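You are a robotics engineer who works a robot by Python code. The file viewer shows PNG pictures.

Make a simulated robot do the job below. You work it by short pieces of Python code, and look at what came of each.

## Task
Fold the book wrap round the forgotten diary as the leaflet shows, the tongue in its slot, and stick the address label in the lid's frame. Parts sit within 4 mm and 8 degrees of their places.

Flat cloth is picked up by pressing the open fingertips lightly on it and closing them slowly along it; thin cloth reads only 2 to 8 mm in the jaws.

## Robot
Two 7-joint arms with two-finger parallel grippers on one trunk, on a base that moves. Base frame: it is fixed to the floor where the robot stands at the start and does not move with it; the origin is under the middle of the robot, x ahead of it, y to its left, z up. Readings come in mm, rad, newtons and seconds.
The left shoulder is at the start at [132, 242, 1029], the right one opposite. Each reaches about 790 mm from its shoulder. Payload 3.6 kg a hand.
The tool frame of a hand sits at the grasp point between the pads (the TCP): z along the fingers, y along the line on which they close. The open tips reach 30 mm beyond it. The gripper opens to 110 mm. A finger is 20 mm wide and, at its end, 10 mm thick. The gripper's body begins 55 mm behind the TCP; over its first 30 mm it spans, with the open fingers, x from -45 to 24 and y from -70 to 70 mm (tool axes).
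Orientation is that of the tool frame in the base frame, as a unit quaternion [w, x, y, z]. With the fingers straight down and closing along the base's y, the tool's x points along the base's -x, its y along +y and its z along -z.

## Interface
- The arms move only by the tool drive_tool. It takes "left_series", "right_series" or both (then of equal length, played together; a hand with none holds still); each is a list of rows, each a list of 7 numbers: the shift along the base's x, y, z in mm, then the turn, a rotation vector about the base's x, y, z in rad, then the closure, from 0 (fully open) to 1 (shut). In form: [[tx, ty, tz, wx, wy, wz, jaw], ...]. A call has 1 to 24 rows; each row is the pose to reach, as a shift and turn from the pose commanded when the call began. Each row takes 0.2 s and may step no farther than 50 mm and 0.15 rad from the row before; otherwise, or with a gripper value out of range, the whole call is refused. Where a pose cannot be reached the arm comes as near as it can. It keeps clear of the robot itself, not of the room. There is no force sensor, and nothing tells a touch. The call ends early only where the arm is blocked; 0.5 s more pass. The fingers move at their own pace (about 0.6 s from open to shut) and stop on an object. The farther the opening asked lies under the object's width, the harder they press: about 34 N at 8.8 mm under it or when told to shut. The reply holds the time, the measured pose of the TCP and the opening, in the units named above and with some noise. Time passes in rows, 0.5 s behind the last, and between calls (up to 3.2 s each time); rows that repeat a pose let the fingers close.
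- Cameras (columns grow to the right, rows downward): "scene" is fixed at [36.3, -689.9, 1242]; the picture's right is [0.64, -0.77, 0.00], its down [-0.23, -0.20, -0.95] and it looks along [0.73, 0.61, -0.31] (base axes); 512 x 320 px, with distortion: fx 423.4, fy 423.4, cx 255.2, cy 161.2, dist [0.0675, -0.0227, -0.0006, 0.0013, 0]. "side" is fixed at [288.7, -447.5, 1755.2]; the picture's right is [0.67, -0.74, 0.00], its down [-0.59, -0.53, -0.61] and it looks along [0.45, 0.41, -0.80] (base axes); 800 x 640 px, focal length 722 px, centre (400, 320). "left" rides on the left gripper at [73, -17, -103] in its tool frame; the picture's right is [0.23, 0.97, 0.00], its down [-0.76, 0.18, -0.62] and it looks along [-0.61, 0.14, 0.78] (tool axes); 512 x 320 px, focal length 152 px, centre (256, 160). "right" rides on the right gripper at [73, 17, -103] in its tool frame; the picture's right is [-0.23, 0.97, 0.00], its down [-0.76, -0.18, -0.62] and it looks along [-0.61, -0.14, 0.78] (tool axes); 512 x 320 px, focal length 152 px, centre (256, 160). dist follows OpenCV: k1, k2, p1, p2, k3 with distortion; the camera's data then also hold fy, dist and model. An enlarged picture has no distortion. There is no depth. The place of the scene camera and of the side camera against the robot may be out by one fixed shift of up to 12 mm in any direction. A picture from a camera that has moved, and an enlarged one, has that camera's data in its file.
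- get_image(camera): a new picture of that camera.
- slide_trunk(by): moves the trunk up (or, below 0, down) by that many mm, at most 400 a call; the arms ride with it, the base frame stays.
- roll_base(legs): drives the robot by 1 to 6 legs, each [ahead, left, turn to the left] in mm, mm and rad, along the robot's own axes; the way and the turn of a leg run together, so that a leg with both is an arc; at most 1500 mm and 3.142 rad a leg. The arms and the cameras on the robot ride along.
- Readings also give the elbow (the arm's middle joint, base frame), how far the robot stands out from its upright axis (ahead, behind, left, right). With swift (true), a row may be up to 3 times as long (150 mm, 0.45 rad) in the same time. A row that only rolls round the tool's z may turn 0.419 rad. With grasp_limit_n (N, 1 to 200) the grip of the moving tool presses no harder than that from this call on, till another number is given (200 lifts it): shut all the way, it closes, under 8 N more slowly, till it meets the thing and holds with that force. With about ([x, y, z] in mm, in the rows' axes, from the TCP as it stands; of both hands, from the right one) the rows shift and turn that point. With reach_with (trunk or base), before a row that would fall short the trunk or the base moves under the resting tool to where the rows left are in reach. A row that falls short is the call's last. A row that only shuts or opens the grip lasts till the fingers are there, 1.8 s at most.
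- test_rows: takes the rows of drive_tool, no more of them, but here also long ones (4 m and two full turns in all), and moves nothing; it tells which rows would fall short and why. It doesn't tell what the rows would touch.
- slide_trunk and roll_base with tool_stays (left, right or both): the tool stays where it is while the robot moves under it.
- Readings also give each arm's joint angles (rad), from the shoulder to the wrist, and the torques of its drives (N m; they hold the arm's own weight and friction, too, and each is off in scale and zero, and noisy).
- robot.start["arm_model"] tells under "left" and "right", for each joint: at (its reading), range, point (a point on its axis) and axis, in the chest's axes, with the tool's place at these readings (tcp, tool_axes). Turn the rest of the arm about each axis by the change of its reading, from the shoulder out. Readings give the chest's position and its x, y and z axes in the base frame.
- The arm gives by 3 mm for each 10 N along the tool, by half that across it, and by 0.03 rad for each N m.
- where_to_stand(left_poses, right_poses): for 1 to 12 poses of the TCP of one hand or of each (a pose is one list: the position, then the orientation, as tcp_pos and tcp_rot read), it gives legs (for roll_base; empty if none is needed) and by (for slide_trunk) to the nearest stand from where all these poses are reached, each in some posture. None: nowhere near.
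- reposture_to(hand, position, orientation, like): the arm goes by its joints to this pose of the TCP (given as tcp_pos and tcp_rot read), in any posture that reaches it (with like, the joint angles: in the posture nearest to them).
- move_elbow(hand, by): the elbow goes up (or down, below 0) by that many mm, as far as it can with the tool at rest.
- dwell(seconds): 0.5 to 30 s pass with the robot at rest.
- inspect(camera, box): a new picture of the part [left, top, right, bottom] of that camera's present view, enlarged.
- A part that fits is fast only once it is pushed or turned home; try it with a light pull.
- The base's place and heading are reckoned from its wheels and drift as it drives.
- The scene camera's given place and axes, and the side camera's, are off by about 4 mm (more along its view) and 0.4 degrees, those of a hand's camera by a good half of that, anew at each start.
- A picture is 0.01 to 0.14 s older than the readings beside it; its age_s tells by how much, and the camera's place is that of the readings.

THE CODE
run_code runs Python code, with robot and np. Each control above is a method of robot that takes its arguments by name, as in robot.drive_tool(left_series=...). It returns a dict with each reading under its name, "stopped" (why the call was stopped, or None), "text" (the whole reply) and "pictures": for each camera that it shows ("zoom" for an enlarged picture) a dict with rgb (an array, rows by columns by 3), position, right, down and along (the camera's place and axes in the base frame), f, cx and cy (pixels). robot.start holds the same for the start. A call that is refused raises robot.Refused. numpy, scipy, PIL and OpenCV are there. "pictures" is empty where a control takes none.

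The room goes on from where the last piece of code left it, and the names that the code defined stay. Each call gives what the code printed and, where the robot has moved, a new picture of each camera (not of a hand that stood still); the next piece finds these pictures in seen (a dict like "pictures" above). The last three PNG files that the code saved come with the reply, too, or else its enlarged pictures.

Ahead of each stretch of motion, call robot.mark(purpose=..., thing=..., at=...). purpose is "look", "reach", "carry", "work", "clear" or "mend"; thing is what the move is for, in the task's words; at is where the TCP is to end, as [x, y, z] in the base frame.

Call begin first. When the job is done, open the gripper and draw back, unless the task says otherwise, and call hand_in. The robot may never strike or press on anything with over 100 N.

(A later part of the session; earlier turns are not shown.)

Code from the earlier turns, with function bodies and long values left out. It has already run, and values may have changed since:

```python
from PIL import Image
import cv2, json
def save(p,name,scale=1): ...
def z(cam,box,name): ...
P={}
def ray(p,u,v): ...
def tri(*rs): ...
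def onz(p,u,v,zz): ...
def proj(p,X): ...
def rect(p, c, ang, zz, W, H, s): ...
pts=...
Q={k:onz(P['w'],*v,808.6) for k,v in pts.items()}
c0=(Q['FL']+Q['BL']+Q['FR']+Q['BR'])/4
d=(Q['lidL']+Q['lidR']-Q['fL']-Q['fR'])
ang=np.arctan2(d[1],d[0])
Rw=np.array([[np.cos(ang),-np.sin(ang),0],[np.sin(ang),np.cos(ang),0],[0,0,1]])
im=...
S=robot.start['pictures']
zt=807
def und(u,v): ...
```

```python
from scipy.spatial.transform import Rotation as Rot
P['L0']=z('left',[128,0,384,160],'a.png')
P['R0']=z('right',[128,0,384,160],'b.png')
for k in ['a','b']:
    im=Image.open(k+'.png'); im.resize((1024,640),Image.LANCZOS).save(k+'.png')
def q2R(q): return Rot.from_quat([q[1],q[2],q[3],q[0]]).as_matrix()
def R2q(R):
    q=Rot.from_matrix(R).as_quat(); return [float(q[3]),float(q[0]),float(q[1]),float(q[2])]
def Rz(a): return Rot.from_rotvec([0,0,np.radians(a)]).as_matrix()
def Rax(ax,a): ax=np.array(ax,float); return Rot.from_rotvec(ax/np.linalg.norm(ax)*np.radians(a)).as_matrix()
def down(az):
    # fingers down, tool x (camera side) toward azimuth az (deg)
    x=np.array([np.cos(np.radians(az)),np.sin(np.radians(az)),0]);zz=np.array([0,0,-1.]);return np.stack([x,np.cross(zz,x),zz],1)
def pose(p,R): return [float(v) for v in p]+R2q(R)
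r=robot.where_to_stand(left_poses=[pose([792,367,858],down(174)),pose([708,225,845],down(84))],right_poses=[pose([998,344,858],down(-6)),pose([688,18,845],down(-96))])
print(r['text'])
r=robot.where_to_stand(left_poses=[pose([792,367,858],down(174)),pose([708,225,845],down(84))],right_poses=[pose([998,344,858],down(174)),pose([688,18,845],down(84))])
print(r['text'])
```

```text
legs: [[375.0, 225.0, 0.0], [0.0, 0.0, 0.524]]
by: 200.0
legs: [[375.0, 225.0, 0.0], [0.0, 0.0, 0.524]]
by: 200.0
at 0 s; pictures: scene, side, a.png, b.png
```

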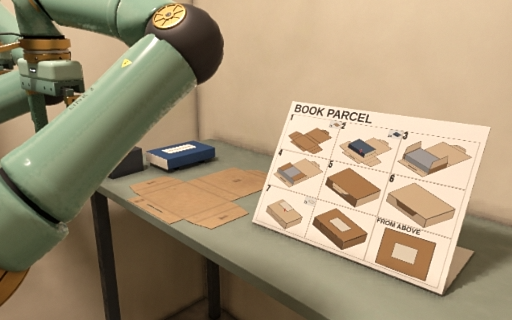

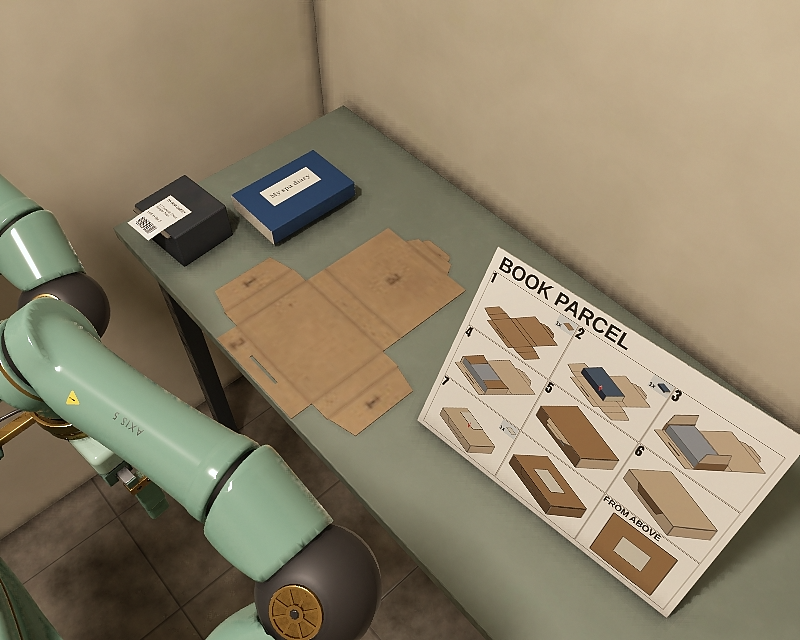

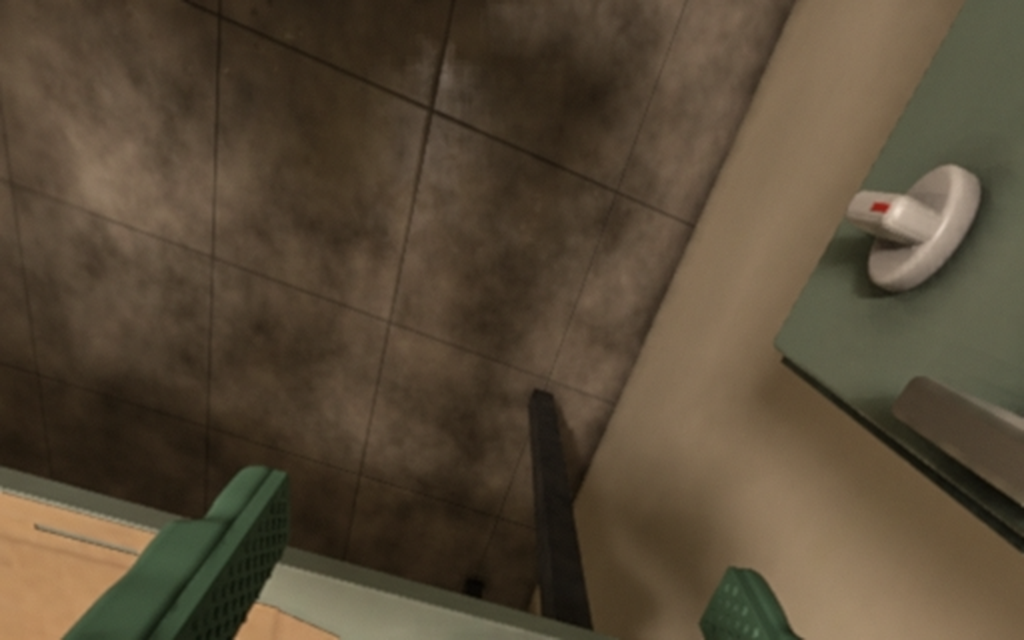

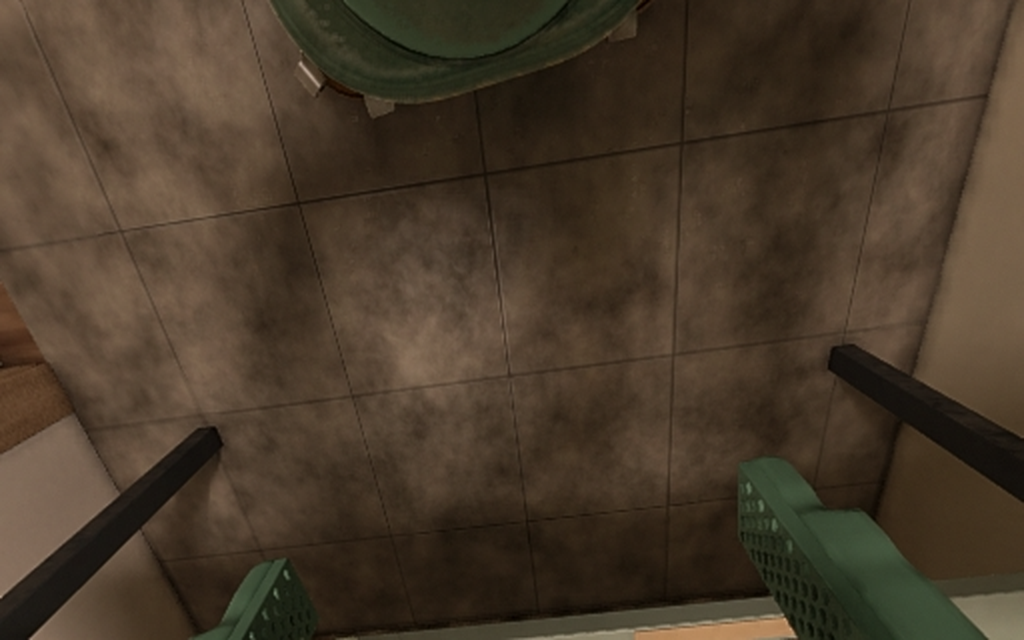

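```python
for n,uv in {'wall1':(795,0),'wall2':(693,226),'wall3':(577,498),'leg':(541,392)}.items(): print(n,onz(P['L0'],uv[0]/2,uv[1]/2,0))
for n,uv in {'wall1':(987,97),'wall2':(882,484),'legL':(842,347),'legR':(208,430),'wallR':(92,428)}.items(): print(n,onz(P['R0'],uv[0]/2,uv[1]/2,0))
for zz in (100,200,300): print('basefront',zz,onz(P['R0'],480/2,92/2,zz),onz(P['R0'],320/2,80/2,zz),onz(P['R0'],635/2,15/2,zz))
# cabinet, from left camera: corner and knob on planes of y
def ony(p,u,v,y):
    o,d=ray(p,u,v);return o+d*(y-o[1])/d[1]
for y in (720,680,640,600): print(y,'corner',ony(P['L0'],776/2,347/2,y),'knob',ony(P['L0'],850/2,207/2,y-30),'top',ony(S['left'],470,203,y))
# wrap from the right hand camera
for n,uv in {'fR':(573,294),'Rf_f':(481,347),'FR':(572,326)}.items(): print(n,[onz(P['fr'],uv[0]/2,uv[1]/2,zz) for zz in (800,808.6)])
P['L1']=z('left',[300,0,512,240],'a.png')
im=Image.open('a.png'); im.resize((1024,640),Image.LANCZOS).save('a.png')
P['R1']=z('right',[340,0,512,200],'b.png')
im=Image.open('b.png'); im.resize((1024,640),Image.LANCZOS).save('b.png')
```

```text
wall1 [ 93.1 712.7   0. ]
wall2 [361.7 681.6   0. ]
wall3 [859.4 637.3   0. ]
leg [668.4 508.5   0. ]
wall1 [366.5 687.7   0. ]
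wall2 [965.3 623.    0. ]
legL [671.9 516.3   0. ]
legR [ 548.4 -675.6    0. ]
wallR [ 493.5 -894.5    0. ]
basefront 100 [200.2 -26.9 100. ] [ 140.9 -229.3  100. ] [174.9 181.3 100. ]
basefront 200 [207.1 -24.3 200. ] [ 153.2 -208.   200. ] [184.1 164.8 200. ]
basefront 300 [214.  -21.6 300. ] [ 165.5 -186.8  300. ] [193.3 148.3 300. ]
720 corner [442.3 720.  410.5] knob [305.9 690.  496.6] top [ 450.5  720.  1054.9]
680 corner [430.4 680.  501.2] knob [310.3 650.  585. ] top [ 437.6  680.  1070.5]
640 corner [418.4 640.  591.9] knob [314.6 610.  673.5] top [ 424.7  640.  1086.1]
600 corner [406.5 600.  682.7] knob [319.  570.  761.9] top [ 411.8  600.  1101.6]
fR [array([588.4,  29. , 800. ]), array([581.4,  28.4, 808.6])]
Rf_f [array([632.4, -62.8, 800. ]), array([624.5, -61.3, 808.6])]
FR [array([625.5,  24.2, 800. ]), array([617.7,  23.7, 808.6])]
at 0 s; pictures: a.png, b.png
```

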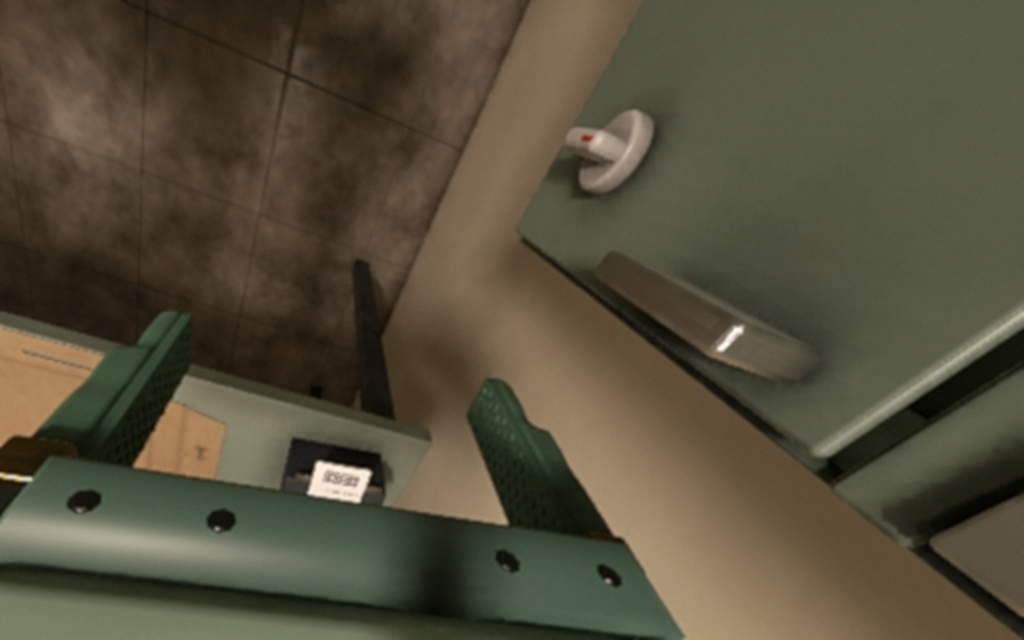

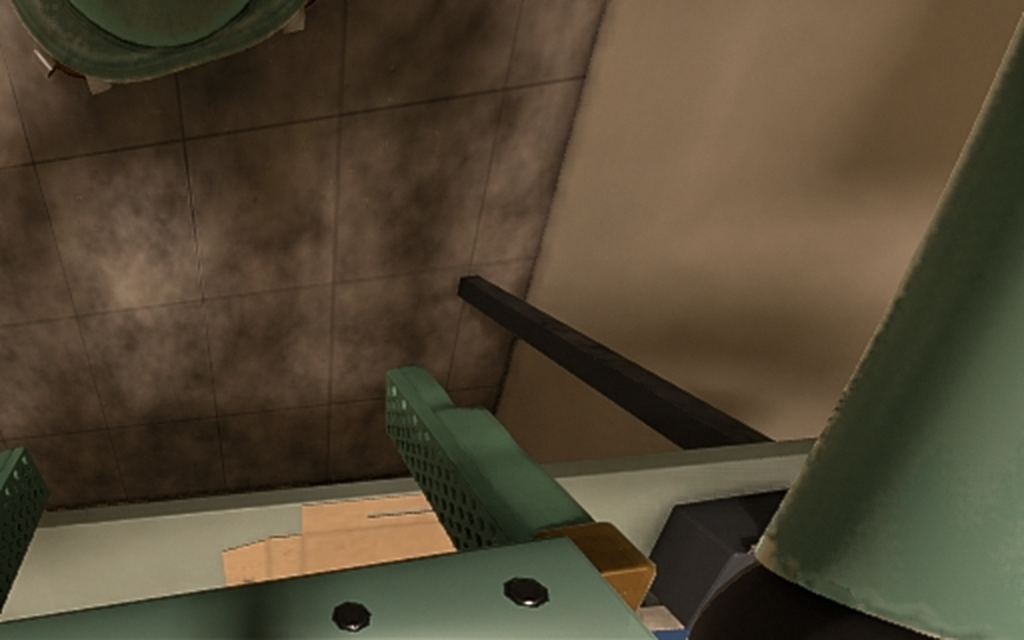

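```python
from scipy.optimize import least_squares
AM=robot.start['arm_model']
def fkc(h,q):
    m=AM[h];R=np.eye(3);t=np.zeros(3);pts=[];axs=[]
    for i in range(7):
        p=np.array(m['point'][i]);a=np.array(m['axis'][i]);a=a/np.linalg.norm(a)
        pts.append(R@p+t);axs.append(R@a)
        Ri=Rot.from_rotvec(a*(q[i]-m['at'][i])).as_matrix()
        t=R@(p-Ri@p)+t;R=R@Ri
    return R@np.array(m['tcp'])+t,R@np.array(m['tool_axes']).T,np.array(pts),np.array(axs)
def chest_of(r): return np.array(r['chest position']),np.array(r['chest axes']).T
CH0=chest_of(robot.start)
def chest_at(x,y,hd,dz=0,ch=None):
    c,R=CH0 if ch is None else ch
    return Rz(hd)@c+np.array([x,y,dz]),Rz(hd)@R
def fk(h,q,ch):
    p,R,pts,ax=fkc(h,q);c,C=ch
    return C@p+c,C@R,pts@C.T+c,ax@C.T
for h in('left','right'):
    p,R,pts,ax=fk(h,robot.start[h+'_joint angles'],CH0);print(p,robot.start[h+'_tcp_pos']);print(pts,np.linalg.norm(pts[3]-pts[1]),np.linalg.norm(pts[5]-pts[3]),np.linalg.norm(p-pts[5]))
    print(fk(h,np.zeros(7),CH0)[2], fk(h,np.zeros(7),CH0)[1])
def ik(h,p,R,ch,q0,wq=0.02,elb=None):
    rg=np.array(AM[h]['range']);q0=np.clip(q0,rg[:,0]+1e-3,rg[:,1]-1e-3)
    def f(q):
        pp,RR,pts,_=fk(h,q,ch)
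        e=[(pp-p),200*Rot.from_matrix(RR@R.T).as_rotvec(),wq*(q-q0)*10]
        if elb is not None: e.append(0.01*(pts[3]-elb))
        return np.concatenate(e)
    s=least_squares(f,q0,bounds=(rg[:,0],rg[:,1]))
    return s.x,np.linalg.norm(s.fun[:6]),fk(h,s.x,ch)[2]
def W(a,b,zz): return np.array([c0[0],c0[1],0])+Rw@np.array([a,b,zz])
A0=np.degrees(ang)
def sols(h,p,R,ch,n=14):
    rg=np.array(AM[h]['range']);rs=np.random.RandomState(0);out=[]
    for i in range(n):
        q,e,pts=ik(h,p,R,ch,rs.uniform(rg[:,0],rg[:,1]),wq=0.002)
        if e<1: out.append((q,pts))
    for q,pts in sorted(out,key=lambda t:t[1][3][2]): print('  ',np.array2string(q,precision=2),'elbow',pts[3])
ch=chest_at(368,194,9.4)
print('R far');sols('right',np.array([998,344,858.]),down(-6),ch)
print('L near');sols('left',np.array([792,367,858.]),down(174),ch)
```

```text
[ 411.5  395.1 1086.1] [411.9, 394.7, 1085.1]
[[ 132.3  174.8 1029.3]
 [ 132.3  242.9 1029.3]
 [ 213.8  205.6 1056.4]
 [ 409.4  142.1 1135.5]
 [ 427.7  220.4 1189.3]
 [ 411.8  395.2 1276.2]
 [ 411.7  395.1 1221.1]] 313.44115836167305 289.5135088377455 190.0227180771015
[[ 132.3  174.8 1029.3]
 [ 132.3  242.9 1029.3]
 [ 102.8  242.9  940.4]
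 [  61.7  243.   723.9]
 [   5.   243.   645.5]
 [ -56.6  242.9  459.7]
 [ -73.9  242.9  407.4]] [[-0.9  0.  -0.3]
 [ 0.   1.   0. ]
 [ 0.3 -0.  -0.9]]
[ 347.2  -15.8 1084.8] [347.8, -16.9, 1084.6]
[[ 132.3 -172.5 1029.4]
 [ 132.3 -240.6 1029.4]
 [ 205.  -265.9 1082.5]
 [ 377.1 -297.7 1216.5]
 [ 382.7 -206.5 1248. ]
 [ 347.6  -15.7 1274.8]
 [ 347.5  -15.7 1219.9]] 313.4187943454106 289.48061981569504 190.05456920005344
[[ 132.3 -172.5 1029.4]
 [ 132.3 -240.6 1029.4]
 [ 102.8 -240.5  940.5]
 [  61.7 -240.5  724. ]
 [   5.1 -240.5  645.7]
 [ -56.6 -240.5  459.8]
 [ -73.9 -240.5  407.6]] [[-0.9 -0.  -0.3]
 [-0.   1.   0. ]
 [ 0.3  0.  -0.9]]
R far
   [ 1.61 -0.4  -0.42  0.64  1.28 -2.48 -1.3 ] elbow [791.1 154.9 975.8]
   [ 1.61 -0.4  -0.42  0.64  1.28 -2.48 -1.3 ] elbow [791.1 154.9 975.8]
   [ 1.61 -0.4  -0.42  0.64  2.49  2.48 -0.09] elbow [791.1 154.9 975.8]
   [ 1.62 -0.38 -0.49  0.64  1.35 -2.46 -1.28] elbow [794.1 150.9 977.5]
   [ 1.66 -0.33 -0.69  0.64  2.86  2.39  0.06] elbow [801.9 140.8 984.3]
   [ 1.76 -0.24 -1.07  0.64 -2.86  2.21  0.28] elbow [ 813.6  125.  1005. ]
   [ 1.77 -0.24 -1.1   0.64  1.87 -2.2  -1.3 ] elbow [ 814.2  124.2 1006.7]
   [ 2.14 -0.27 -2.24  0.64 -1.32  1.64  0.52] elbow [ 806.   130.5 1085. ]
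L near
   [ 1.57  0.51 -1.15  2.12 -2.68  2.5  -2.87] elbow [709.  626.4 949.7]
   [-1.15  2.57  1.53  2.12 -2.09  1.86 -2.46] elbow [ 707.7  644.  1055.5]
   [-1.15  2.57  1.53  2.12  2.24 -1.86  1.86] elbow [ 707.7  644.  1055.5]
   [ 2.08  0.57 -1.72  2.12 -1.99  1.75 -2.42] elbow [ 705.9  641.7 1078.7]
   [ 2.48  0.43 -2.16  2.12 -1.57  1.25 -2.32] elbow [ 690.1  603.6 1180. ]
at 0 s; pictures: none, as the robot has not moved
```

```python
P['lab_side']=z('side',[125,185,200,245],'a.png')
P['lab_left']=z('left',[214,150,300,204],'b.png')
im=Image.open('b.png'); im.resize((1024,640),Image.LANCZOS).save('b.png')
def st(r):
    global last; last=r
    for k in ['stopped','time','left_tcp_pos','left_tcp_rot','left_grip_width','left_joint angles','left_elbow','right_tcp_pos','right_tcp_rot','right_grip_width','right_joint angles','right_elbow','robot x, y, heading','stands out','chest position']:
        if k in r: print(k,r[k])
robot.mark(purpose='reach',thing='diary',at=[860,290,860])
r=robot.slide_trunk(by=200,tool_stays='both'); print(r['text']); last=r
```

```text
time: 3.5
left_tcp_pos: [411.6, 395.2, 1084.6]
left_tcp_rot: [0.0, 0.0, 1.0, -0.001]
left_grip_width: 109.9
left_joint angles: [1.33, -0.393, 1.021, 1.943, 0.464, 2.848, 0.442]
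left_joint torques: [15.75, -0.14, -6.65, 0.28, -0.15, -0.11, -0.04]
left_elbow: [344.8, 146.7, 1143.6]
right_tcp_pos: [347.6, -16.9, 1083.2]
right_tcp_rot: [-0.002, -0.001, 1.0, 0.0]
right_grip_width: 110.0
right_joint angles: [1.955, 0.291, -1.702, 2.023, -1.866, 1.695, -1.962]
right_joint torques: [12.96, 0.63, 7.99, -2.56, -0.02, -0.06, 0.16]
right_elbow: [355.9, -306.0, 1312.9]
trunk travel left (down, up): [-348.0, 415.0]
robot x, y, heading: [1.0, -1.2, -0.003]
stands out: [466.0, 286.0, 465.0, 362.0]
chest position: [38.2, -0.4, 1235.3]
chest axes: [[0.9942, 0.0, -0.1079], [0.0, 1.0, 0.0], [0.1079, 0.0, 0.9942]]
at 3 s; pictures: scene, side, a.png, b.png
```

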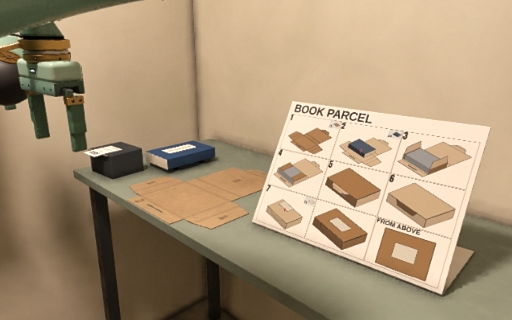

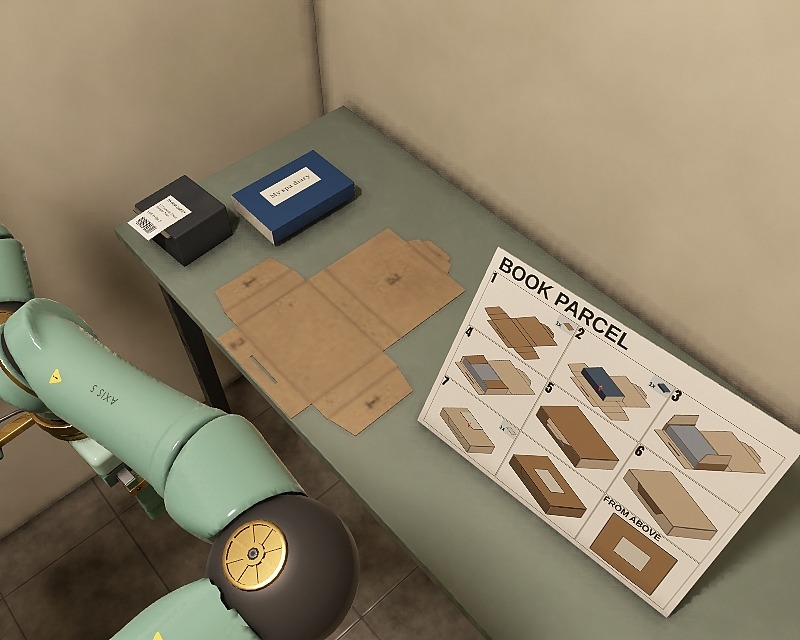

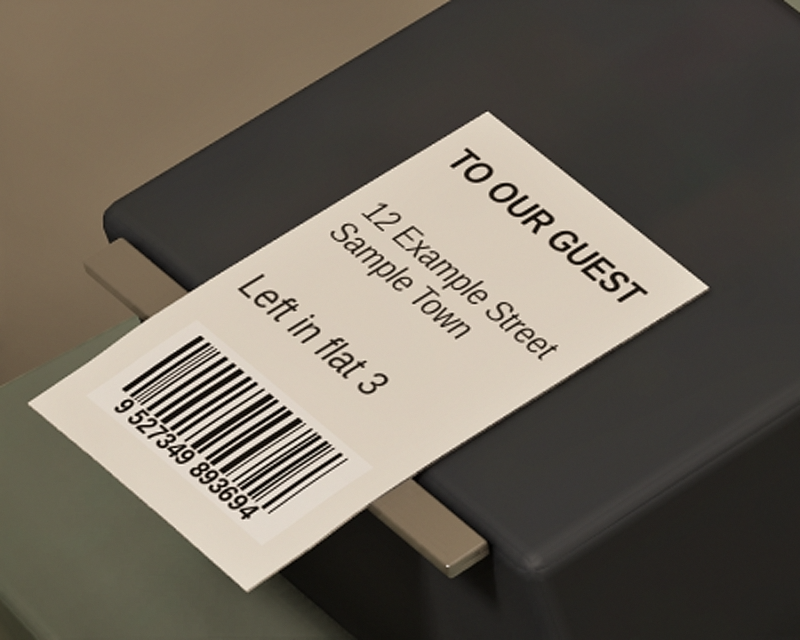

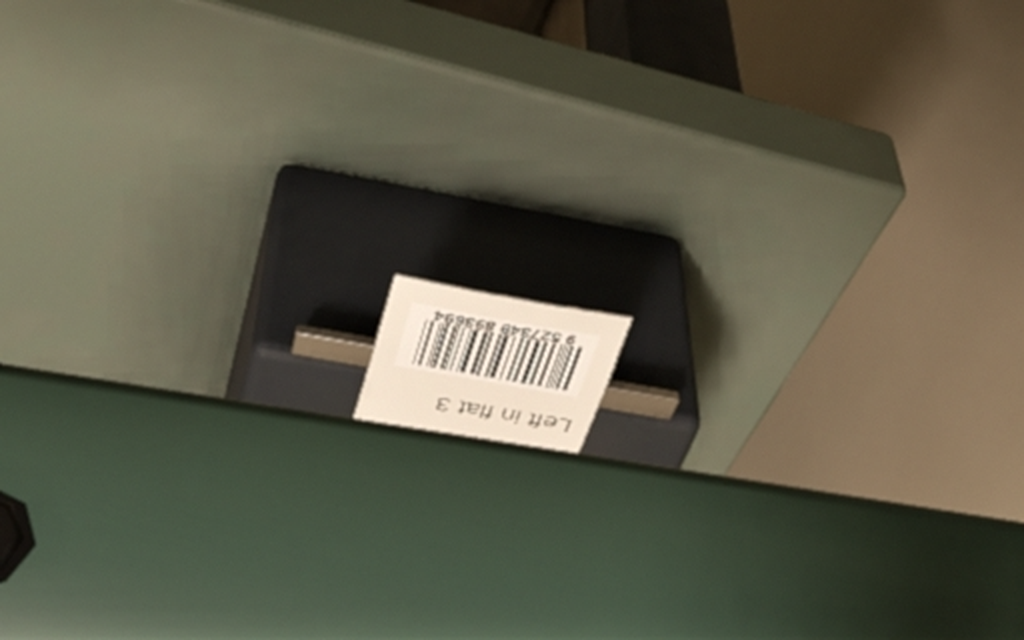

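```python
def zz2(cam,box,name):
    p=z(cam,box,name)
    if p['rgb'].shape[1]==512:
        im=Image.open(name); im.resize((1024,640),Image.LANCZOS).save(name)
    return p
P['R2']=zz2('right',[128,0,384,160],'a.png')
P['c5']=zz2('scene',[15,95,150,180],'b.png')
P['s5']=zz2('side',[70,430,190,530],'c.png')
```

```text
at 3 s; pictures: a.png, b.png, c.png
```

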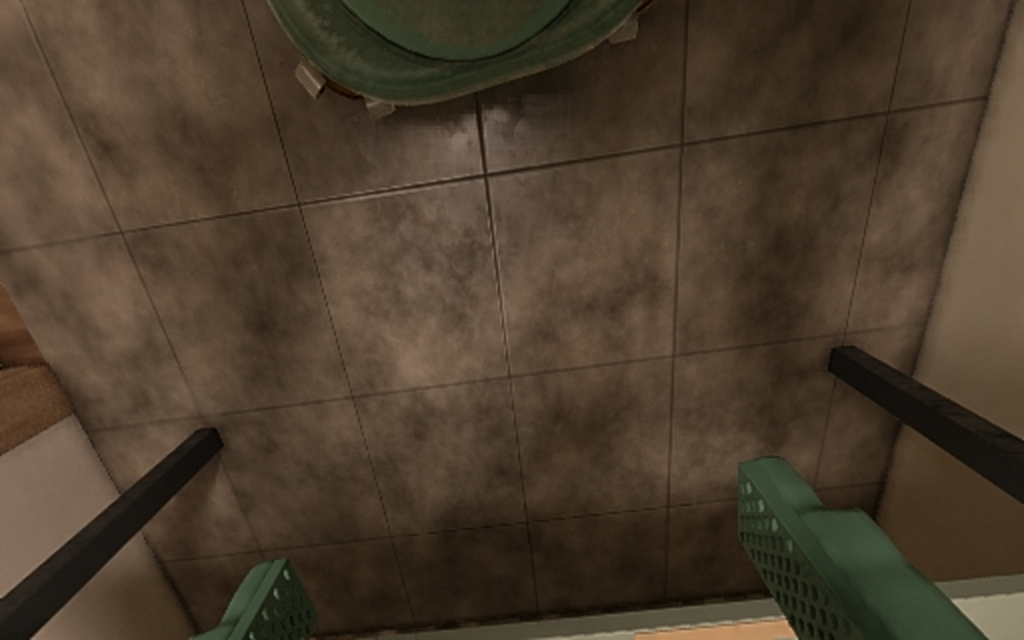

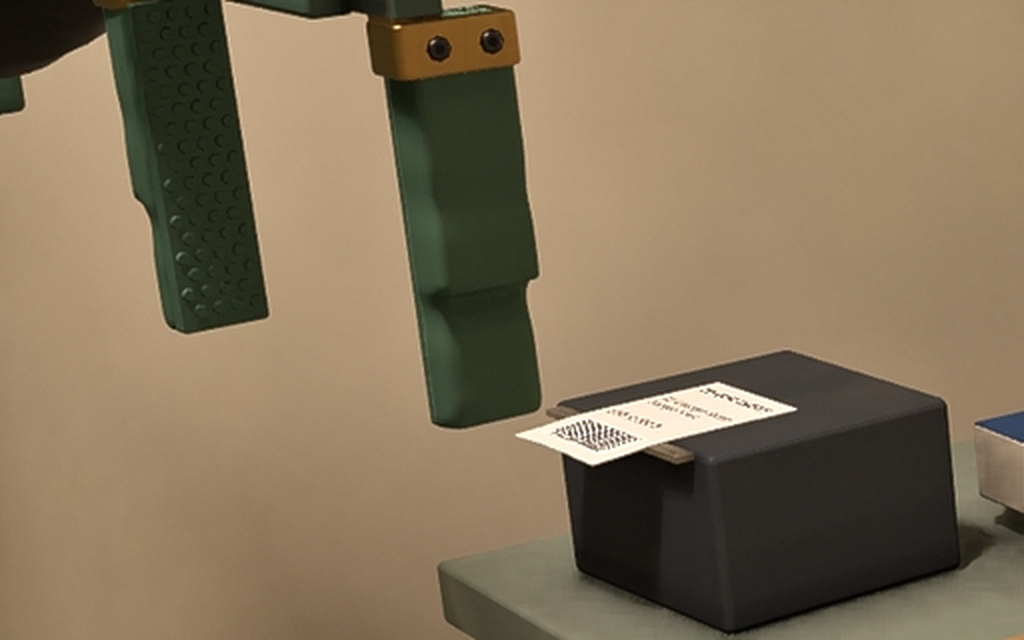

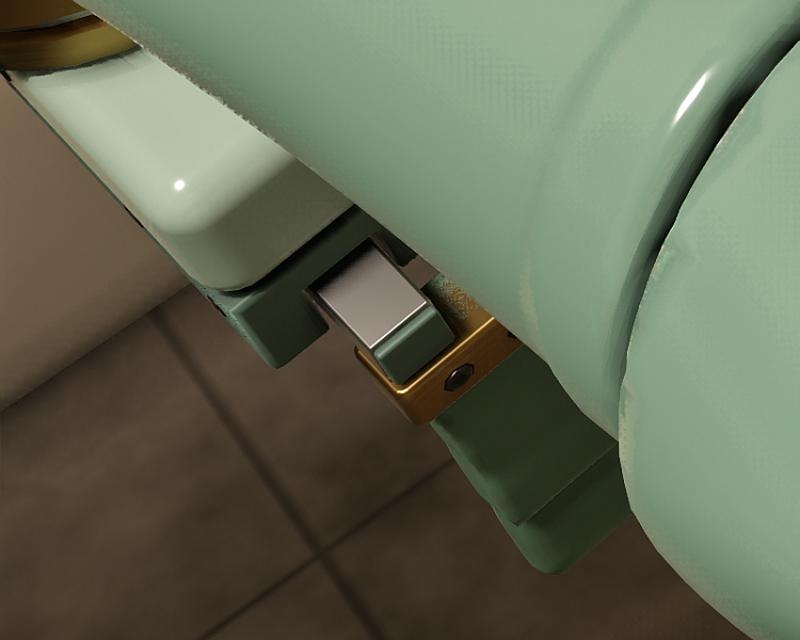

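```python
def tool(r,h): return np.array(r[h+'_tcp_pos']),q2R(r[h+'_tcp_rot'])
p,R=tool(last,'right')
for t in [(10,55,30),(-10,55,30),(10,-55,30),(-10,-55,30),(10,-65,30),(-10,-65,30)]:
    X=p+R@np.array(t); print(t,X,'scene',2*proj(P['c5'],X),'side',proj(P['s5'],X))
p0,R0=tool(robot.start,'right')
for t in [(10,55,30),(-10,55,30),(10,-55,30),(-10,-55,30),(10,55,0)]:
    X=p0+R0@np.array(t); print(t,'fr2',2*proj(P['fr2'],X),'fr3',2*proj(P['fr3'],X))
# finger corners by ray-plane in tool frame
for n,pp,uv,y in [('a',P['fr2'],(212,129),55),('b',P['fr2'],(213,355),55),('c',P['fr3'],(595,113),-55),('d',P['fr3'],(687,290),-55)]:
    o,d=ray(pp,uv[0]/2,uv[1]/2);o=R0.T@(o-p0);d=R0.T@d;print(n,o+d*(y-o[1])/d[1], o+d*(30-o[2])/d[2])
for n,uv in [('pad1',(188,334)),('pad2',(269,316))]:
    o,d=ray(P['c5'],uv[0]/2,uv[1]/2);o=R.T@(o-p);d=R.T@d;print(n,o+d*(55-o[1])/d[1])
for n,a,b,c in [('FL',(28,404),(515,434),(633,316)),('FR',(248,592),(592,466),(396,273)),('BR',(710,288),(797,408),None),('BL',(488,111),(720,382),None)]:
    rs=[ray(P['lab_side'],*a),ray(P['c5'],b[0]/2,b[1]/2)]
    print(n,tri(*rs))
    if c: print('   with left',tri(rs[0],ray(P['lab_left'],c[0]/2,c[1]/2)),tri(rs[1],ray(P['lab_left'],c[0]/2,c[1]/2)))
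```

```text
(10, 55, 30) [ 337.4   38.1 1053.2] scene [190.5 345.5] side [183.1 116.4]
(-10, 55, 30) [ 357.4   38.1 1053.2] scene [278.2 328.4] side [284.2  37.9]
(10, -55, 30) [ 337.6  -71.9 1053.2] scene [437.4 435.5] side [579.6 535.4]
(-10, -55, 30) [ 357.6  -71.9 1053.2] scene [528.4 414.8] side [681.8 447. ]
(10, -65, 30) [ 337.6  -81.9 1053.2] scene [462.4 444.6] side [618. 576.]
(-10, -65, 30) [ 357.6  -81.9 1053.2] scene [553.7 423.5] side [720.4 486.6]
(10, 55, 30) fr2 [197.7 109.9] fr3 [1916.1 -186.3]
(-10, 55, 30) fr2 [199.1 338.3] fr3 [1917.5   42.1]
(10, -55, 30) fr2 [-1137.5   395.6] fr3 [580.9  99.4]
(-10, -55, 30) fr2 [-1037.6   581. ] fr3 [680.8 284.8]
(10, 55, 0) fr2 [332.8 296.7] fr3 [2051.2    0.5]
a [10.  55.  26.3] [ 8.2 56.  30. ]
b [-9.3 55.  26. ] [-11.9  56.1  30. ]
c [  8. -55.  31.] [  8.5 -54.5  30. ]
d [-11.  -55.   30.5] [-10.7 -54.7  30. ]
pad1 [10.1 55.  27.3]
pad2 [-8.4 55.  26.7]
FL (array([631.4, 479. , 880.3]), [np.float64(5.481367251149349), np.float64(5.481367251149331)])
   with left (array([624.3, 475. , 887.5]), [np.float64(0.2638943475200479), np.float64(0.2638943475199953)]) (array([635.5, 478. , 877.7]), [np.float64(1.7327779119700923), np.float64(1.7327779119701308)])
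FR (array([630.6, 420.5, 878.9]), [np.float64(5.222839665902524), np.float64(5.2228396659027645)])
   with left (array([624.5, 418.3, 885.3]), [np.float64(0.4132017184572625), np.float64(0.4132017184572929)]) (array([634.9, 419.6, 876.6]), [np.float64(1.2485811621829987), np.float64(1.248581162183251)])
BR (array([719. , 417.1, 882.9]), [np.float64(5.083177123338727), np.float64(5.083177123338601)])
BL (array([721. , 477. , 882.5]), [np.float64(5.771596331643938), np.float64(5.771596331643978)])
at 3 s; pictures: none, as the robot has not moved
```

```python
CH1=chest_of(last)
def Wd(a,b,zz=0): return Rw@np.array([a,b,zz],float)
def T2(X): return Rw.T@(np.array(X)-np.array([c0[0],c0[1],0]))
def hand(azw,tilt=0):
    # camera toward wrap-frame azimuth azw; wrist leans toward the camera side by tilt
    R=down(azw+A0); return Rax(np.cross([0,0,1],R[:,0]),tilt)@R
bx=W(-345,20,0);bh=A0+10;chA=chest_at(bx[0],bx[1],bh,ch=CH1);print(bx,bh)
def sols(h,p,R,ch,n=24):
    rg=np.array(AM[h]['range']);rs=np.random.RandomState(0);out=[]
    for i in range(n):
        q,e,pts=ik(h,p,R,ch,rs.uniform(rg[:,0]*0.8,rg[:,1]*0.8),wq=0.002)
        if e<1: out.append((q,pts))
    for q,pts in sorted(out,key=lambda t:t[1][3][2]): print('  ',np.array2string(q,precision=2),'elbow',T2(pts[3]))
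print('R');sols('right',W(155,179,857),hand(-90,6),chA)
print('L');sols('left',W(155,325,857),hand(90,6),chA)
```

```text
[356.6 175.3   0. ] 4.389472323631888
R
   [ 0.89 -0.4  -0.44  0.8   0.74 -1.93 -0.18] elbow [ -55.5  -39.5 1051.2]
   [ 0.89 -0.4  -0.44  0.8   0.74 -1.93 -0.18] elbow [ -55.5  -39.5 1051.2]
   [ 0.89 -0.4  -0.44  0.8   0.74 -1.93 -0.18] elbow [ -55.5  -39.5 1051.2]
   [ 0.89 -0.4  -0.44  0.8   0.74 -1.93 -0.18] elbow [ -55.5  -39.5 1051.2]
   [ 0.89 -0.4  -0.44  0.8   0.74 -1.93 -0.18] elbow [ -55.5  -39.5 1051.2]
   [ 0.89 -0.4  -0.44  0.8   0.74 -1.93 -0.18] elbow [ -55.5  -39.5 1051.2]
   [ 0.89 -0.4  -0.44  0.8   2.64  1.93  1.71] elbow [ -55.5  -39.5 1051.2]
   [ 0.89 -0.4  -0.44  0.8   2.64  1.93  1.71] elbow [ -55.5  -39.5 1051.2]
   [ 0.89 -0.4  -0.44  0.8   2.64  1.93  1.71] elbow [ -55.5  -39.5 1051.2]
   [ 0.89 -0.4  -0.44  0.8   2.64  1.93  1.71] elbow [ -55.5  -39.5 1051.2]
   [ 0.9  -0.39 -0.47  0.8   2.68  1.92  1.73] elbow [ -52.9  -42.3 1051.5]
   [ 0.92 -0.35 -0.58  0.8   0.89 -1.91 -0.13] elbow [ -45.2  -49.9 1053. ]
   [ 0.92 -0.34 -0.59  0.8   0.89 -1.91 -0.12] elbow [ -44.6  -50.4 1053.2]
   [ 0.93 -0.34 -0.6   0.8   0.91 -1.9  -0.12] elbow [ -43.5  -51.4 1053.5]
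   [ 0.93 -0.34 -0.61  0.8   0.92 -1.9  -0.12] elbow [ -42.9  -52.  1053.7]
   [ 1.   -0.26 -0.85  0.8   1.14 -1.84 -0.05] elbow [ -25.1  -66.9 1062.6]
   [ 1.25 -0.15 -1.47  0.8  -2.4   1.54  2.25] elbow [  13.5  -85.4 1109. ]
   [ 1.57 -0.25 -2.27  0.8  -1.38  1.1   2.38] elbow [  24.9  -60.  1183.3]
L
   [ 0.73  0.03 -0.07  1.22  1.04 -2.35 -0.79] elbow [-128.3  309.4  997.5]
   [ 0.74 -0.11  0.13  1.22  0.82 -2.36 -0.92] elbow [-122.1  275.   999.3]
   [ 0.78  0.22 -0.38  1.22  2.86  2.22  0.9 ] elbow [-131.8  360.8 1009.5]
   [ 0.82 -0.34  0.53  1.22  0.3  -2.23 -1.27] elbow [-103.5  216.4 1023.3]
   [ 0.83  0.32 -0.56  1.22  1.42 -2.12 -0.63] elbow [-130.6  386.9 1023.4]
   [ 0.87 -0.4   0.66  1.22  0.14 -2.16 -1.39] elbow [ -96.5  201.8 1035.4]
   [ 0.87 -0.4   0.66  1.22  0.14 -2.16 -1.39] elbow [ -96.5  201.8 1035.4]
   [ 0.87 -0.4   0.66  1.22  1.77  2.16  0.25] elbow [ -96.4  201.8 1035.5]
   [ 0.87 -0.4   0.66  1.22  1.77  2.16  0.25] elbow [ -96.4  201.8 1035.5]
   [ 0.87 -0.4   0.66  1.22  1.77  2.16  0.25] elbow [ -96.4  201.8 1035.5]
   [ 0.87 -0.4   0.66  1.22  1.77  2.16  0.25] elbow [ -96.4  201.8 1035.5]
   [ 0.88  0.38 -0.69  1.22  1.49 -2.03 -0.61] elbow [-128.4  403.3 1035.8]
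   [ 0.93  0.43 -0.81  1.22 -2.86  1.95  1.26] elbow [-125.6  416.1 1048.3]
   [ 0.93  0.43 -0.83  1.22  1.56 -1.94 -0.61] elbow [-125.4  417.2 1049.5]
   [ 0.99  0.48 -0.96  1.22  1.61 -1.86 -0.61] elbow [-121.7  428.4 1063.6]
   [ 1.16  0.55 -1.28  1.22 -2.38  1.65  1.52] elbow [-110.4  446.9 1100.5]
   [ 1.2   0.56 -1.36  1.22  1.78 -1.6  -0.64] elbow [-107.5  449.5 1109. ]
   [ 1.69  0.44 -2.3   1.22 -1.41  1.01  1.72] elbow [ -62.8  429.9 1216.7]
   [ 1.76 -0.4   2.48  1.22 -1.68 -1.03 -2.11] elbow [ -21.5  215.  1235.3]
   [ 1.79 -0.36  2.57  1.22  0.83  0.97  0.52] elbow [ -20.   225.3 1243.1]
at 3 s; pictures: none, as the robot has not moved
```

```python
def jac(h,q,ch):
    p,R,pts,ax=fk(h,q,ch)
    return p,R,pts,np.concatenate([np.cross(ax,p-pts).T,200*ax.T])
def track(h,q,poses,ch,show=True,every=1):
    rg=np.array(AM[h]['range']);q=np.array(q,float);out=[]
    for i,(pt,Rt) in enumerate(poses):
        for it in range(60):
            p,R,pts,J=jac(h,q,ch)
            e=np.concatenate([pt-p,200*Rot.from_matrix(Rt@R.T).as_rotvec()]);n=np.linalg.norm(e)
            if n<0.05: break
            if n>15: e*=15/n
            free=np.ones(7)
            for k in range(3):
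                Jf=J*free;dq=Jf.T@np.linalg.solve(Jf@Jf.T+25*np.eye(6),e)
                bad=((q+dq<rg[:,0])|(q+dq>rg[:,1]))&(free>0)
                if not bad.any(): break
                free[bad]=0
            q=np.clip(q+dq,rg[:,0],rg[:,1])
        if show and (i%every==0 or i==len(poses)-1): print(h[0],i,'err %.1f'%n,np.array2string(q,precision=2),'elb',T2(pts[3]),'wr',T2(pts[5]))
        out.append(q.copy())
    return q
def carry(s,zc,gap=72.5,off=-18):
    c=np.array([173.5,252.2])*(1-s);th=-90*s
    u=Rz(th)
    pl=np.array([c[0],c[1],zc])+u@[off,gap,0];pr=np.array([c[0],c[1],zc])+u@[off,-gap,0]
    return (W(*pl),hand(90+th,6)),(W(*pr),hand(-90+th,6))
cs=[carry(s,870) for s in np.linspace(0,1,6)]
qL=track('left',[0.76,0.15,-0.3,1.22,1.25,-2.27,-0.7],[c[0] for c in cs]+[(W(50,120,930),hand(45)),(W(0,200,838),hand(90))],chA)
qR=track('right',[1.0,-0.26,-0.85,0.8,1.14,-1.84,-0.05],[c[1] for c in cs]+[(W(-60,-80,930),hand(-135)),(W(0,-200,838),hand(-90))],chA)
# pre-poses, relative to the present base
def toRel(p,R): 
    M=Rz(-0.17)@Rz(bh).T
    return M@(p-np.array([bx[0],bx[1],0]))+np.array([1,-1.2,0]),M@R
preL=toRel(W(150,350,990),hand(90,6));preR=toRel(W(140,160,990),hand(-90,6))
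likeL=track('left',[0.76,0.15,-0.3,1.22,1.25,-2.27,-0.7],[preL],CH1);likeR=track('right',[1.0,-0.26,-0.85,0.8,1.14,-1.84,-0.05],[preR],CH1)
print(preL[0],preR[0])
for h,lk in(('left',likeL),('right',likeR)):
    q0=np.array(last[h+'_joint angles'])
    for s in np.linspace(0,1,9):
        p,R,pts,_=fk(h,q0+(lk-q0)*s,CH1);print(h,'tip',p+30*R[:,2],'cam',p+R@[90,0,-103],'elb',pts[3],'wr',pts[5])
```

```text
l 0 err 0.0 [ 0.77  0.16 -0.28  1.24  1.28 -2.34 -0.64] elb [-129.3  346.8 1006.4] wr [ 155.5  344.6 1059. ]
l 1 err 0.0 [ 0.74  0.11 -0.36  1.31  1.35 -2.42 -0.78] elb [-131.1  328.7  999.3] wr [ 150.2  295.2 1059. ]
l 2 err 0.0 [ 0.73  0.05 -0.45  1.34  1.39 -2.49 -0.91] elb [-130.2  305.2  995.2] wr [ 143.8  236.7 1059. ]
l 3 err 0.0 [ 0.73 -0.04 -0.56  1.35  1.41 -2.53 -1.06] elb [-128.   275.7  994.2] wr [ 133.5  169.8 1059. ]
l 4 err 0.0 [ 0.73 -0.14 -0.69  1.32  1.4  -2.54 -1.22] elb [-126.3  240.5  997.1] wr [ 117.    96.1 1059. ]
l 5 err 0.0 [ 0.73 -0.26 -0.82  1.25  1.36 -2.5  -1.41] elb [-126.2  200.2 1005.3] wr [  92.4   18.  1059. ]
l 6 err 0.0 [ 0.83  0.15 -0.94  1.78  1.94 -2.76 -0.19] elb [-118.4  328.6 1010.7] wr [  50.  120. 1120.]
l 7 err 0.0 [ 0.44  0.31 -0.74  1.91  1.45 -2.48  0.07] elb [-226.7  364.1  953.8] wr [  -0.  200. 1028.]
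r 0 err 0.0 [ 1.01 -0.26 -0.83  0.83  1.16 -1.89 -0.01] elb [ -23.2  -67.9 1064.3] wr [ 155.5  159.8 1059. ]
r 1 err 0.0 [ 0.75 -0.11 -0.81  1.36  1.21 -2.21  0.58] elb [ -59.  -119.3  998.6] wr [  93.1  119.5 1059. ]
r 2 err 0.0 [ 0.54 -0.05 -0.79  1.68  1.24 -2.46  1.07] elb [-106.  -145.5  960.4] wr [  35.2   87.2 1059. ]
r 3 err 0.0 [ 0.33 -0.06 -0.75  1.91  1.23 -2.7   1.48] elb [-164.6 -154.5  935.7] wr [ -15.9   61.2 1059. ]
r 4 err 0.0 [ 0.12 -0.11 -0.7   2.07  1.13 -2.85  1.76] elb [-231.4 -151.2  925.6] wr [ -58.7   39.  1059. ]
r 5 err 0.0 [-0.06 -0.14 -0.67  2.2   0.95 -2.85  1.94] elb [-286.3 -152.1  927.6] wr [ -92.4   18.  1059. ]
r 6 err 32.7 [-0.24 -0.37 -0.32  2.51  0.73 -2.85  0.53] elb [-338.9 -102.9  953.1] wr [ -90.8  -79.6 1100.4]
r 7 err 0.0 [-0.05 -0.07  0.17  2.22  1.2  -2.82 -0.34] elb [-268.9 -194.   921.1] wr [  -0.  -200.  1028.1]
l 0 err 0.0 [ 0.97  0.35 -0.42  1.4   2.03 -2.84 -0.03] elb [-417.7  175.8 1059. ] wr [-160.4  119.1 1179. ]
r 0 err 0.0 [ 1.04 -0.2  -0.72  1.24  1.59 -2.55  0.51] elb [-355.3 -319.7 1071. ] wr [-188.6 -109.2 1179. ]
[546.5 236.2 990. ] [503.1  51.  990. ]
left tip [ 410.3  394.3 1056.4] cam [ 320.4  394.2 1189.5] elb [ 342.4  144.7 1146. ] wr [ 410.3  394.1 1276.5]
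left tip [ 359.7  502.3 1129.6] cam [ 327.2  463.8 1282.1] elb [ 346.   169.8 1134.4] wr [ 424.4  388.9 1306.7]
left tip [ 376.5  579.6 1280.8] cam [ 386.1  466.4 1394.3] elb [ 346.8  194.6 1122.6] wr [ 440.9  374.8 1328.9]
left tip [ 460.2  545.4 1448. ] cam [ 469.8  385.6 1460.6] elb [ 345.   219.2 1110.9] wr [ 460.1  353.7 1340. ]
left tip [ 568.8  393.8 1528.6] cam [ 537.7  269.1 1432.3] elb [ 340.6  243.4 1099.3] wr [ 481.6  328.5 1337.5]
left tip [ 642.6  207.3 1461.5] cam [ 563.6  192.5 1322.5] elb [ 333.9  267.2 1088.1] wr [ 503.8  302.5 1319.9]
left tip [ 645.9   96.  1280.2] cam [ 554.6  198.1 1196.4] elb [ 324.7  290.8 1077.4] wr [ 524.5  279.4 1286.7]
left tip [ 595.   115.4 1084.7] cam [ 544.9  265.2 1113.9] elb [ 313.2  314.2 1067.6] wr [ 540.9  262.8 1238.9]
left tip [545.9 233.1 960.2] cam [ 564.2  334.9 1083. ] elb [ 299.4  337.4 1059. ] wr [ 550.   255.8 1179. ]
right tip [ 345.9  -17.4 1054.4] cam [ 256.   -17.5 1187.5] elb [ 353.9 -304.  1313.6] wr [ 346.1  -17.3 1274.5]
right tip [ 290.   112.5 1100.5] cam [ 248.8   56.  1245.1] elb [ 363.8 -284.9 1283.3] wr [ 357.5    4.5 1280. ]
right tip [ 283.6  210.8 1214.5] cam [ 287.7  101.7 1332.3] elb [ 369.3 -266.  1251.7] wr [ 371.4   21.6 1284.7]
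right tip [ 363.3  248.  1328.9] cam [ 383.5  101.5 1391.6] elb [ 370.4 -247.4 1219.4] wr [ 388.8   33.6 1286.6]
right tip [ 498.3  226.4 1360.7] cam [ 493.7   66.3 1372.5] elb [ 367.  -229.3 1187.2] wr [ 409.6   40.4 1283.4]
right tip [ 608.4  175.5 1283.1] cam [ 556.5   23.5 1284.3] elb [ 359.4 -211.7 1155.7] wr [ 433.3   42.6 1272.7]
right tip [ 632.1  125.2 1147.6] cam [ 551.4   -8.4 1185.4] elb [ 347.7 -194.5 1125.4] wr [ 458.    41.  1252.6]
right tip [ 577.7   85.5 1029.9] cam [ 512.7  -30.1 1120.5] elb [ 332.1 -177.9 1097. ] wr [ 481.2   36.8 1221.5]
right tip [503.7  54.1 960.2] cam [ 485.4  -47.7 1083. ] elb [ 313.  -161.8 1071. ] wr [ 499.6   31.4 1179. ]
at 3 s; pictures: none, as the robot has not moved
```

```python
from scipy.spatial.transform import Slerp
def interp(a,b,n):
    sl=Slerp([0,1],Rot.from_matrix([a[1],b[1]]))
    return [(a[0]+(b[0]-a[0])*s,sl(s).as_matrix()) for s in np.linspace(0,1,n+1)[1:]]
q=track('left',last['left_joint angles'],interp(tool(last,'left'),preL,8),CH1,every=2)
q=track('left',q,[(W(150,350,990),hand(90,6))]+[c[0] for c in cs]+[(W(50,120,930),hand(45)),(W(0,200,838),hand(90))],chA)
print('right, elbow out')
likeR=track('right',[1.3,-0.15,-1.6,0.8,1.8,-1.5,0],[(W(140,160,990),hand(-90,6))],chA)
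qR=track('right',likeR,[c[1] for c in cs]+[(W(-60,-80,930),hand(-135)),(W(0,-200,838),hand(-90))],chA)
print('left, elbow out')
likeL=track('left',[1.0,0.48,-1,1.22,1.6,-1.86,-0.6],[(W(150,350,990),hand(90,6))],chA)
qR=track('left',likeL,[c[0] for c in cs]+[(W(50,120,930),hand(45)),(W(0,200,838),hand(90))],chA)
```

```text
l 0 err 11.5 [ 1.3  -0.39  1.02  1.87  0.54  2.85  0.32] elb [-358.5  -12.1 1138.3] wr [-290.7  240.8 1261.8]
l 2 err 28.0 [ 1.22 -0.39  0.95  1.71  0.71  2.85  0.12] elb [-366.9  -13.9 1117. ] wr [-244.   221.  1233.3]
l 4 err 28.6 [ 1.1  -0.39  0.78  1.59  0.93  2.85 -0.04] elb [-382.   -18.3 1087.7] wr [-205.4  179.1 1204.7]
l 6 err 14.8 [ 1.04 -0.39  0.66  1.47  1.09  2.85 -0.26] elb [-389.3  -21.5 1076.5] wr [-173.5  138.5 1184.5]
l 7 err 4.0 [ 1.04 -0.39  0.62  1.39  1.15  2.85 -0.38] elb [-389.6  -22.4 1076.5] wr [-158.2  119.7 1177.2]
l 0 err 4.5 [ 1.04 -0.39  0.63  1.4   1.14  2.85 -0.39] elb [ -65.6  209.  1076.3] wr [ 152.3  370.8 1177. ]
l 1 err 0.0 [ 0.79 -0.26  0.37  1.24  1.91  2.37  0.28] elb [-108.9  235.5 1014. ] wr [ 155.5  344.6 1059. ]
l 2 err 0.0 [ 0.72 -0.31  0.25  1.31  1.86  2.47 -0.  ] elb [-122.5  214.4 1004.9] wr [ 150.2  295.2 1059. ]
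l 3 err 0.0 [ 0.66 -0.37  0.12  1.34  1.81  2.54 -0.25] elb [-135.9  190.6 1000. ] wr [ 143.8  236.7 1059. ]
l 4 err 0.0 [ 0.61 -0.39 -0.08  1.35  1.82  2.6  -0.42] elb [-148.7  176.   995. ] wr [ 133.6  169.8 1059. ]
l 5 err 0.0 [ 0.58 -0.4  -0.32  1.32  1.91  2.63 -0.52] elb [-155.9  166.9  993.2] wr [ 117.    96.1 1059. ]
l 6 err 0.0 [ 0.61 -0.4  -0.6   1.25  2.13  2.59 -0.51] elb [-152.3  160.6  998.7] wr [  92.4   18.  1059. ]
l 7 err 0.0 [ 0.8   0.13 -0.9   1.78  2.54  2.86  0.42] elb [-123.3  321.1 1004.3] wr [  50.  120. 1120.]
l 8 err 0.0 [ 0.3   0.13 -0.53  1.91  2.25  2.67  0.88] elb [-251.   308.5  932.9] wr [   0.  200. 1028.]
right, elbow out
r 0 err 0.0 [ 1.55  0.03 -1.56  1.23  2.   -1.72  0.33] elb [  56.  -136.5 1194. ] wr [ 140.   140.1 1179. ]
r 0 err 0.0 [ 1.33 -0.14 -1.59  0.83  1.77 -1.5   0.03] elb [  22.9  -88.1 1127.7] wr [ 155.5  159.8 1059. ]
r 1 err 0.0 [ 1.35  0.09 -1.7   1.36  1.69 -1.48  0.68] elb [  44.8 -157.  1129.9] wr [  93.1  119.5 1059. ]
r 2 err 0.0 [ 1.38  0.2  -1.79  1.68  1.6  -1.5   1.24] elb [  50.7 -191.6 1135.3] wr [  35.3   87.2 1059. ]
r 3 err 0.0 [ 1.39  0.26 -1.86  1.91  1.53 -1.55  1.77] elb [  51.9 -209.1 1137.6] wr [ -15.9   61.1 1059. ]
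r 4 err 0.0 [ 1.39  0.28 -1.92  2.07  1.49 -1.63  2.27] elb [  51.5 -217.2 1136.5] wr [ -58.7   39.  1059. ]
r 5 err 0.0 [ 1.38  0.3  -1.98  2.2   1.48 -1.71  2.73] elb [  50.2 -222.7 1133.4] wr [ -92.3   18.  1059. ]
r 6 err 0.0 [ 1.56  0.71 -1.96  2.47  1.63 -1.63  1.7 ] elb [  32.8 -344.7 1191.9] wr [ -60.   -80.  1120.1]
r 7 err 0.0 [ 1.39  1.11 -2.04  2.22  1.33 -1.3   0.26] elb [ -49.9 -445.2 1173.6] wr [  -0.  -200.  1028.1]
left, elbow out
l 0 err 0.0 [ 1.22  0.63 -0.99  1.41  2.   -2.16 -0.34] elb [-116.5  471.5 1128.9] wr [ 149.9  369.9 1179. ]
l 0 err 0.0 [ 1.01  0.49 -0.97  1.24  1.65 -1.89 -0.58] elb [-120.2  432.5 1069.4] wr [ 155.5  344.6 1059. ]
l 1 err 0.0 [ 1.01  0.43 -1.01  1.31  1.67 -1.95 -0.74] elb [-112.9  416.  1063.4] wr [ 150.2  295.2 1059. ]
l 2 err 0.0 [ 1.01  0.34 -1.06  1.34  1.68 -2.   -0.89] elb [-101.6  390.3 1057.8] wr [ 143.8  236.7 1059. ]
l 3 err 0.0 [ 1.02  0.22 -1.12  1.35  1.68 -2.06 -1.04] elb [ -89.1  354.8 1053.4] wr [ 133.5  169.8 1059. ]
l 4 err 0.0 [ 1.02  0.08 -1.19  1.32  1.67 -2.1  -1.2 ] elb [ -79.   309.1 1050.9] wr [ 117.    96.1 1059. ]
l 5 err 0.0 [ 1.02 -0.1  -1.25  1.25  1.65 -2.13 -1.37] elb [ -75.5  253.8 1051.6] wr [  92.4   18.  1059. ]
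l 6 err 0.0 [ 1.13  0.29 -1.3   1.78  1.84 -2.19 -0.39] elb [ -79.5  375.9 1080. ] wr [  50.  120. 1120.]
l 7 err 0.0 [ 0.87  0.56 -1.3   1.91  1.52 -1.96  0.14] elb [-159.   441.8 1037.2] wr [  -0.  200. 1028.]
at 3 s; pictures: none, as the robot has not moved
```

```python
preL=toRel(W(150,345,960),hand(90,6));preR=toRel(W(135,155,960),hand(-90,6))
likeR=track('right',[1.3,-0.05,-1.4,1.1,1.8,-1.7,0.2],[preR],CH1)
robot.mark(purpose='reach',thing='diary',at=[float(v) for v in preR[0]])
try:
    r=robot.reposture_to(hand='right',position=[float(v) for v in preR[0]],orientation=R2q(preR[1]),like=[float(v) for v in likeR]); st(r)
except robot.Refused as e: print('refused',e)
```

```text
r 0 err 0.0 [ 1.39  0.05 -1.43  1.26  1.85 -1.81  0.36] elb [-303.1 -381.9 1149.5] wr [-194.  -113.8 1149. ]
stopped None
time 8.4
left_tcp_pos [411.7, 394.8, 1085.0]
left_tcp_rot [-0.001, 0.0, 1.0, -0.001]
left_grip_width 109.9
left_joint angles [1.326, -0.394, 1.021, 1.944, 0.464, 2.85, 0.442]
left_elbow [343.8, 146.3, 1146.2]
right_tcp_pos [498.0, 46.8, 960.1]
right_tcp_rot [0.04, -0.641, 0.766, 0.034]
right_grip_width 110.0
right_joint angles [1.401, 0.054, -1.445, 1.265, 1.855, -1.794, 0.358]
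right_elbow [360.9, -230.5, 1151.1]
robot x, y, heading [1.0, -1.2, -0.003]
stands out [568.0, 286.0, 464.0, 302.0]
chest position [40.2, -0.5, 1235.5]
at 8 s; pictures: scene, right, side
```

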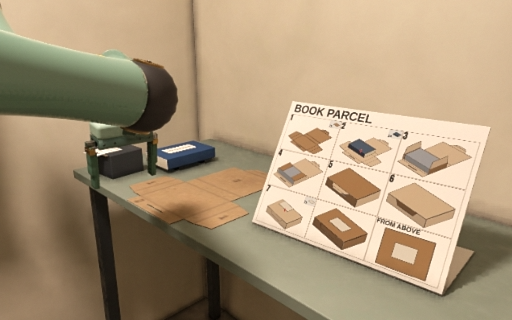

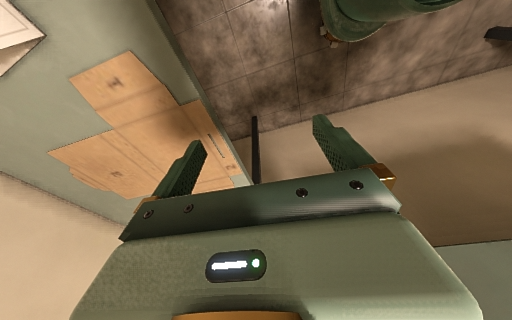

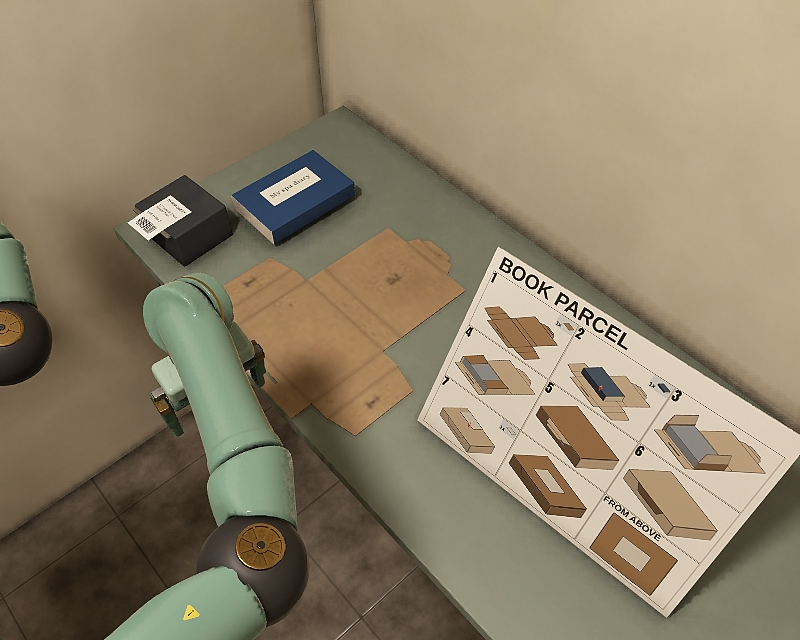

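```python
P['R3']=zz2('right',[30,30,250,200],'a.png')
P['R4']=zz2('right',[300,0,512,320],'b.png')
P['c6']=zz2('scene',[70,120,180,200],'c.png')
rA=last
```

```text
at 8 s; pictures: a.png, b.png, c.png
```

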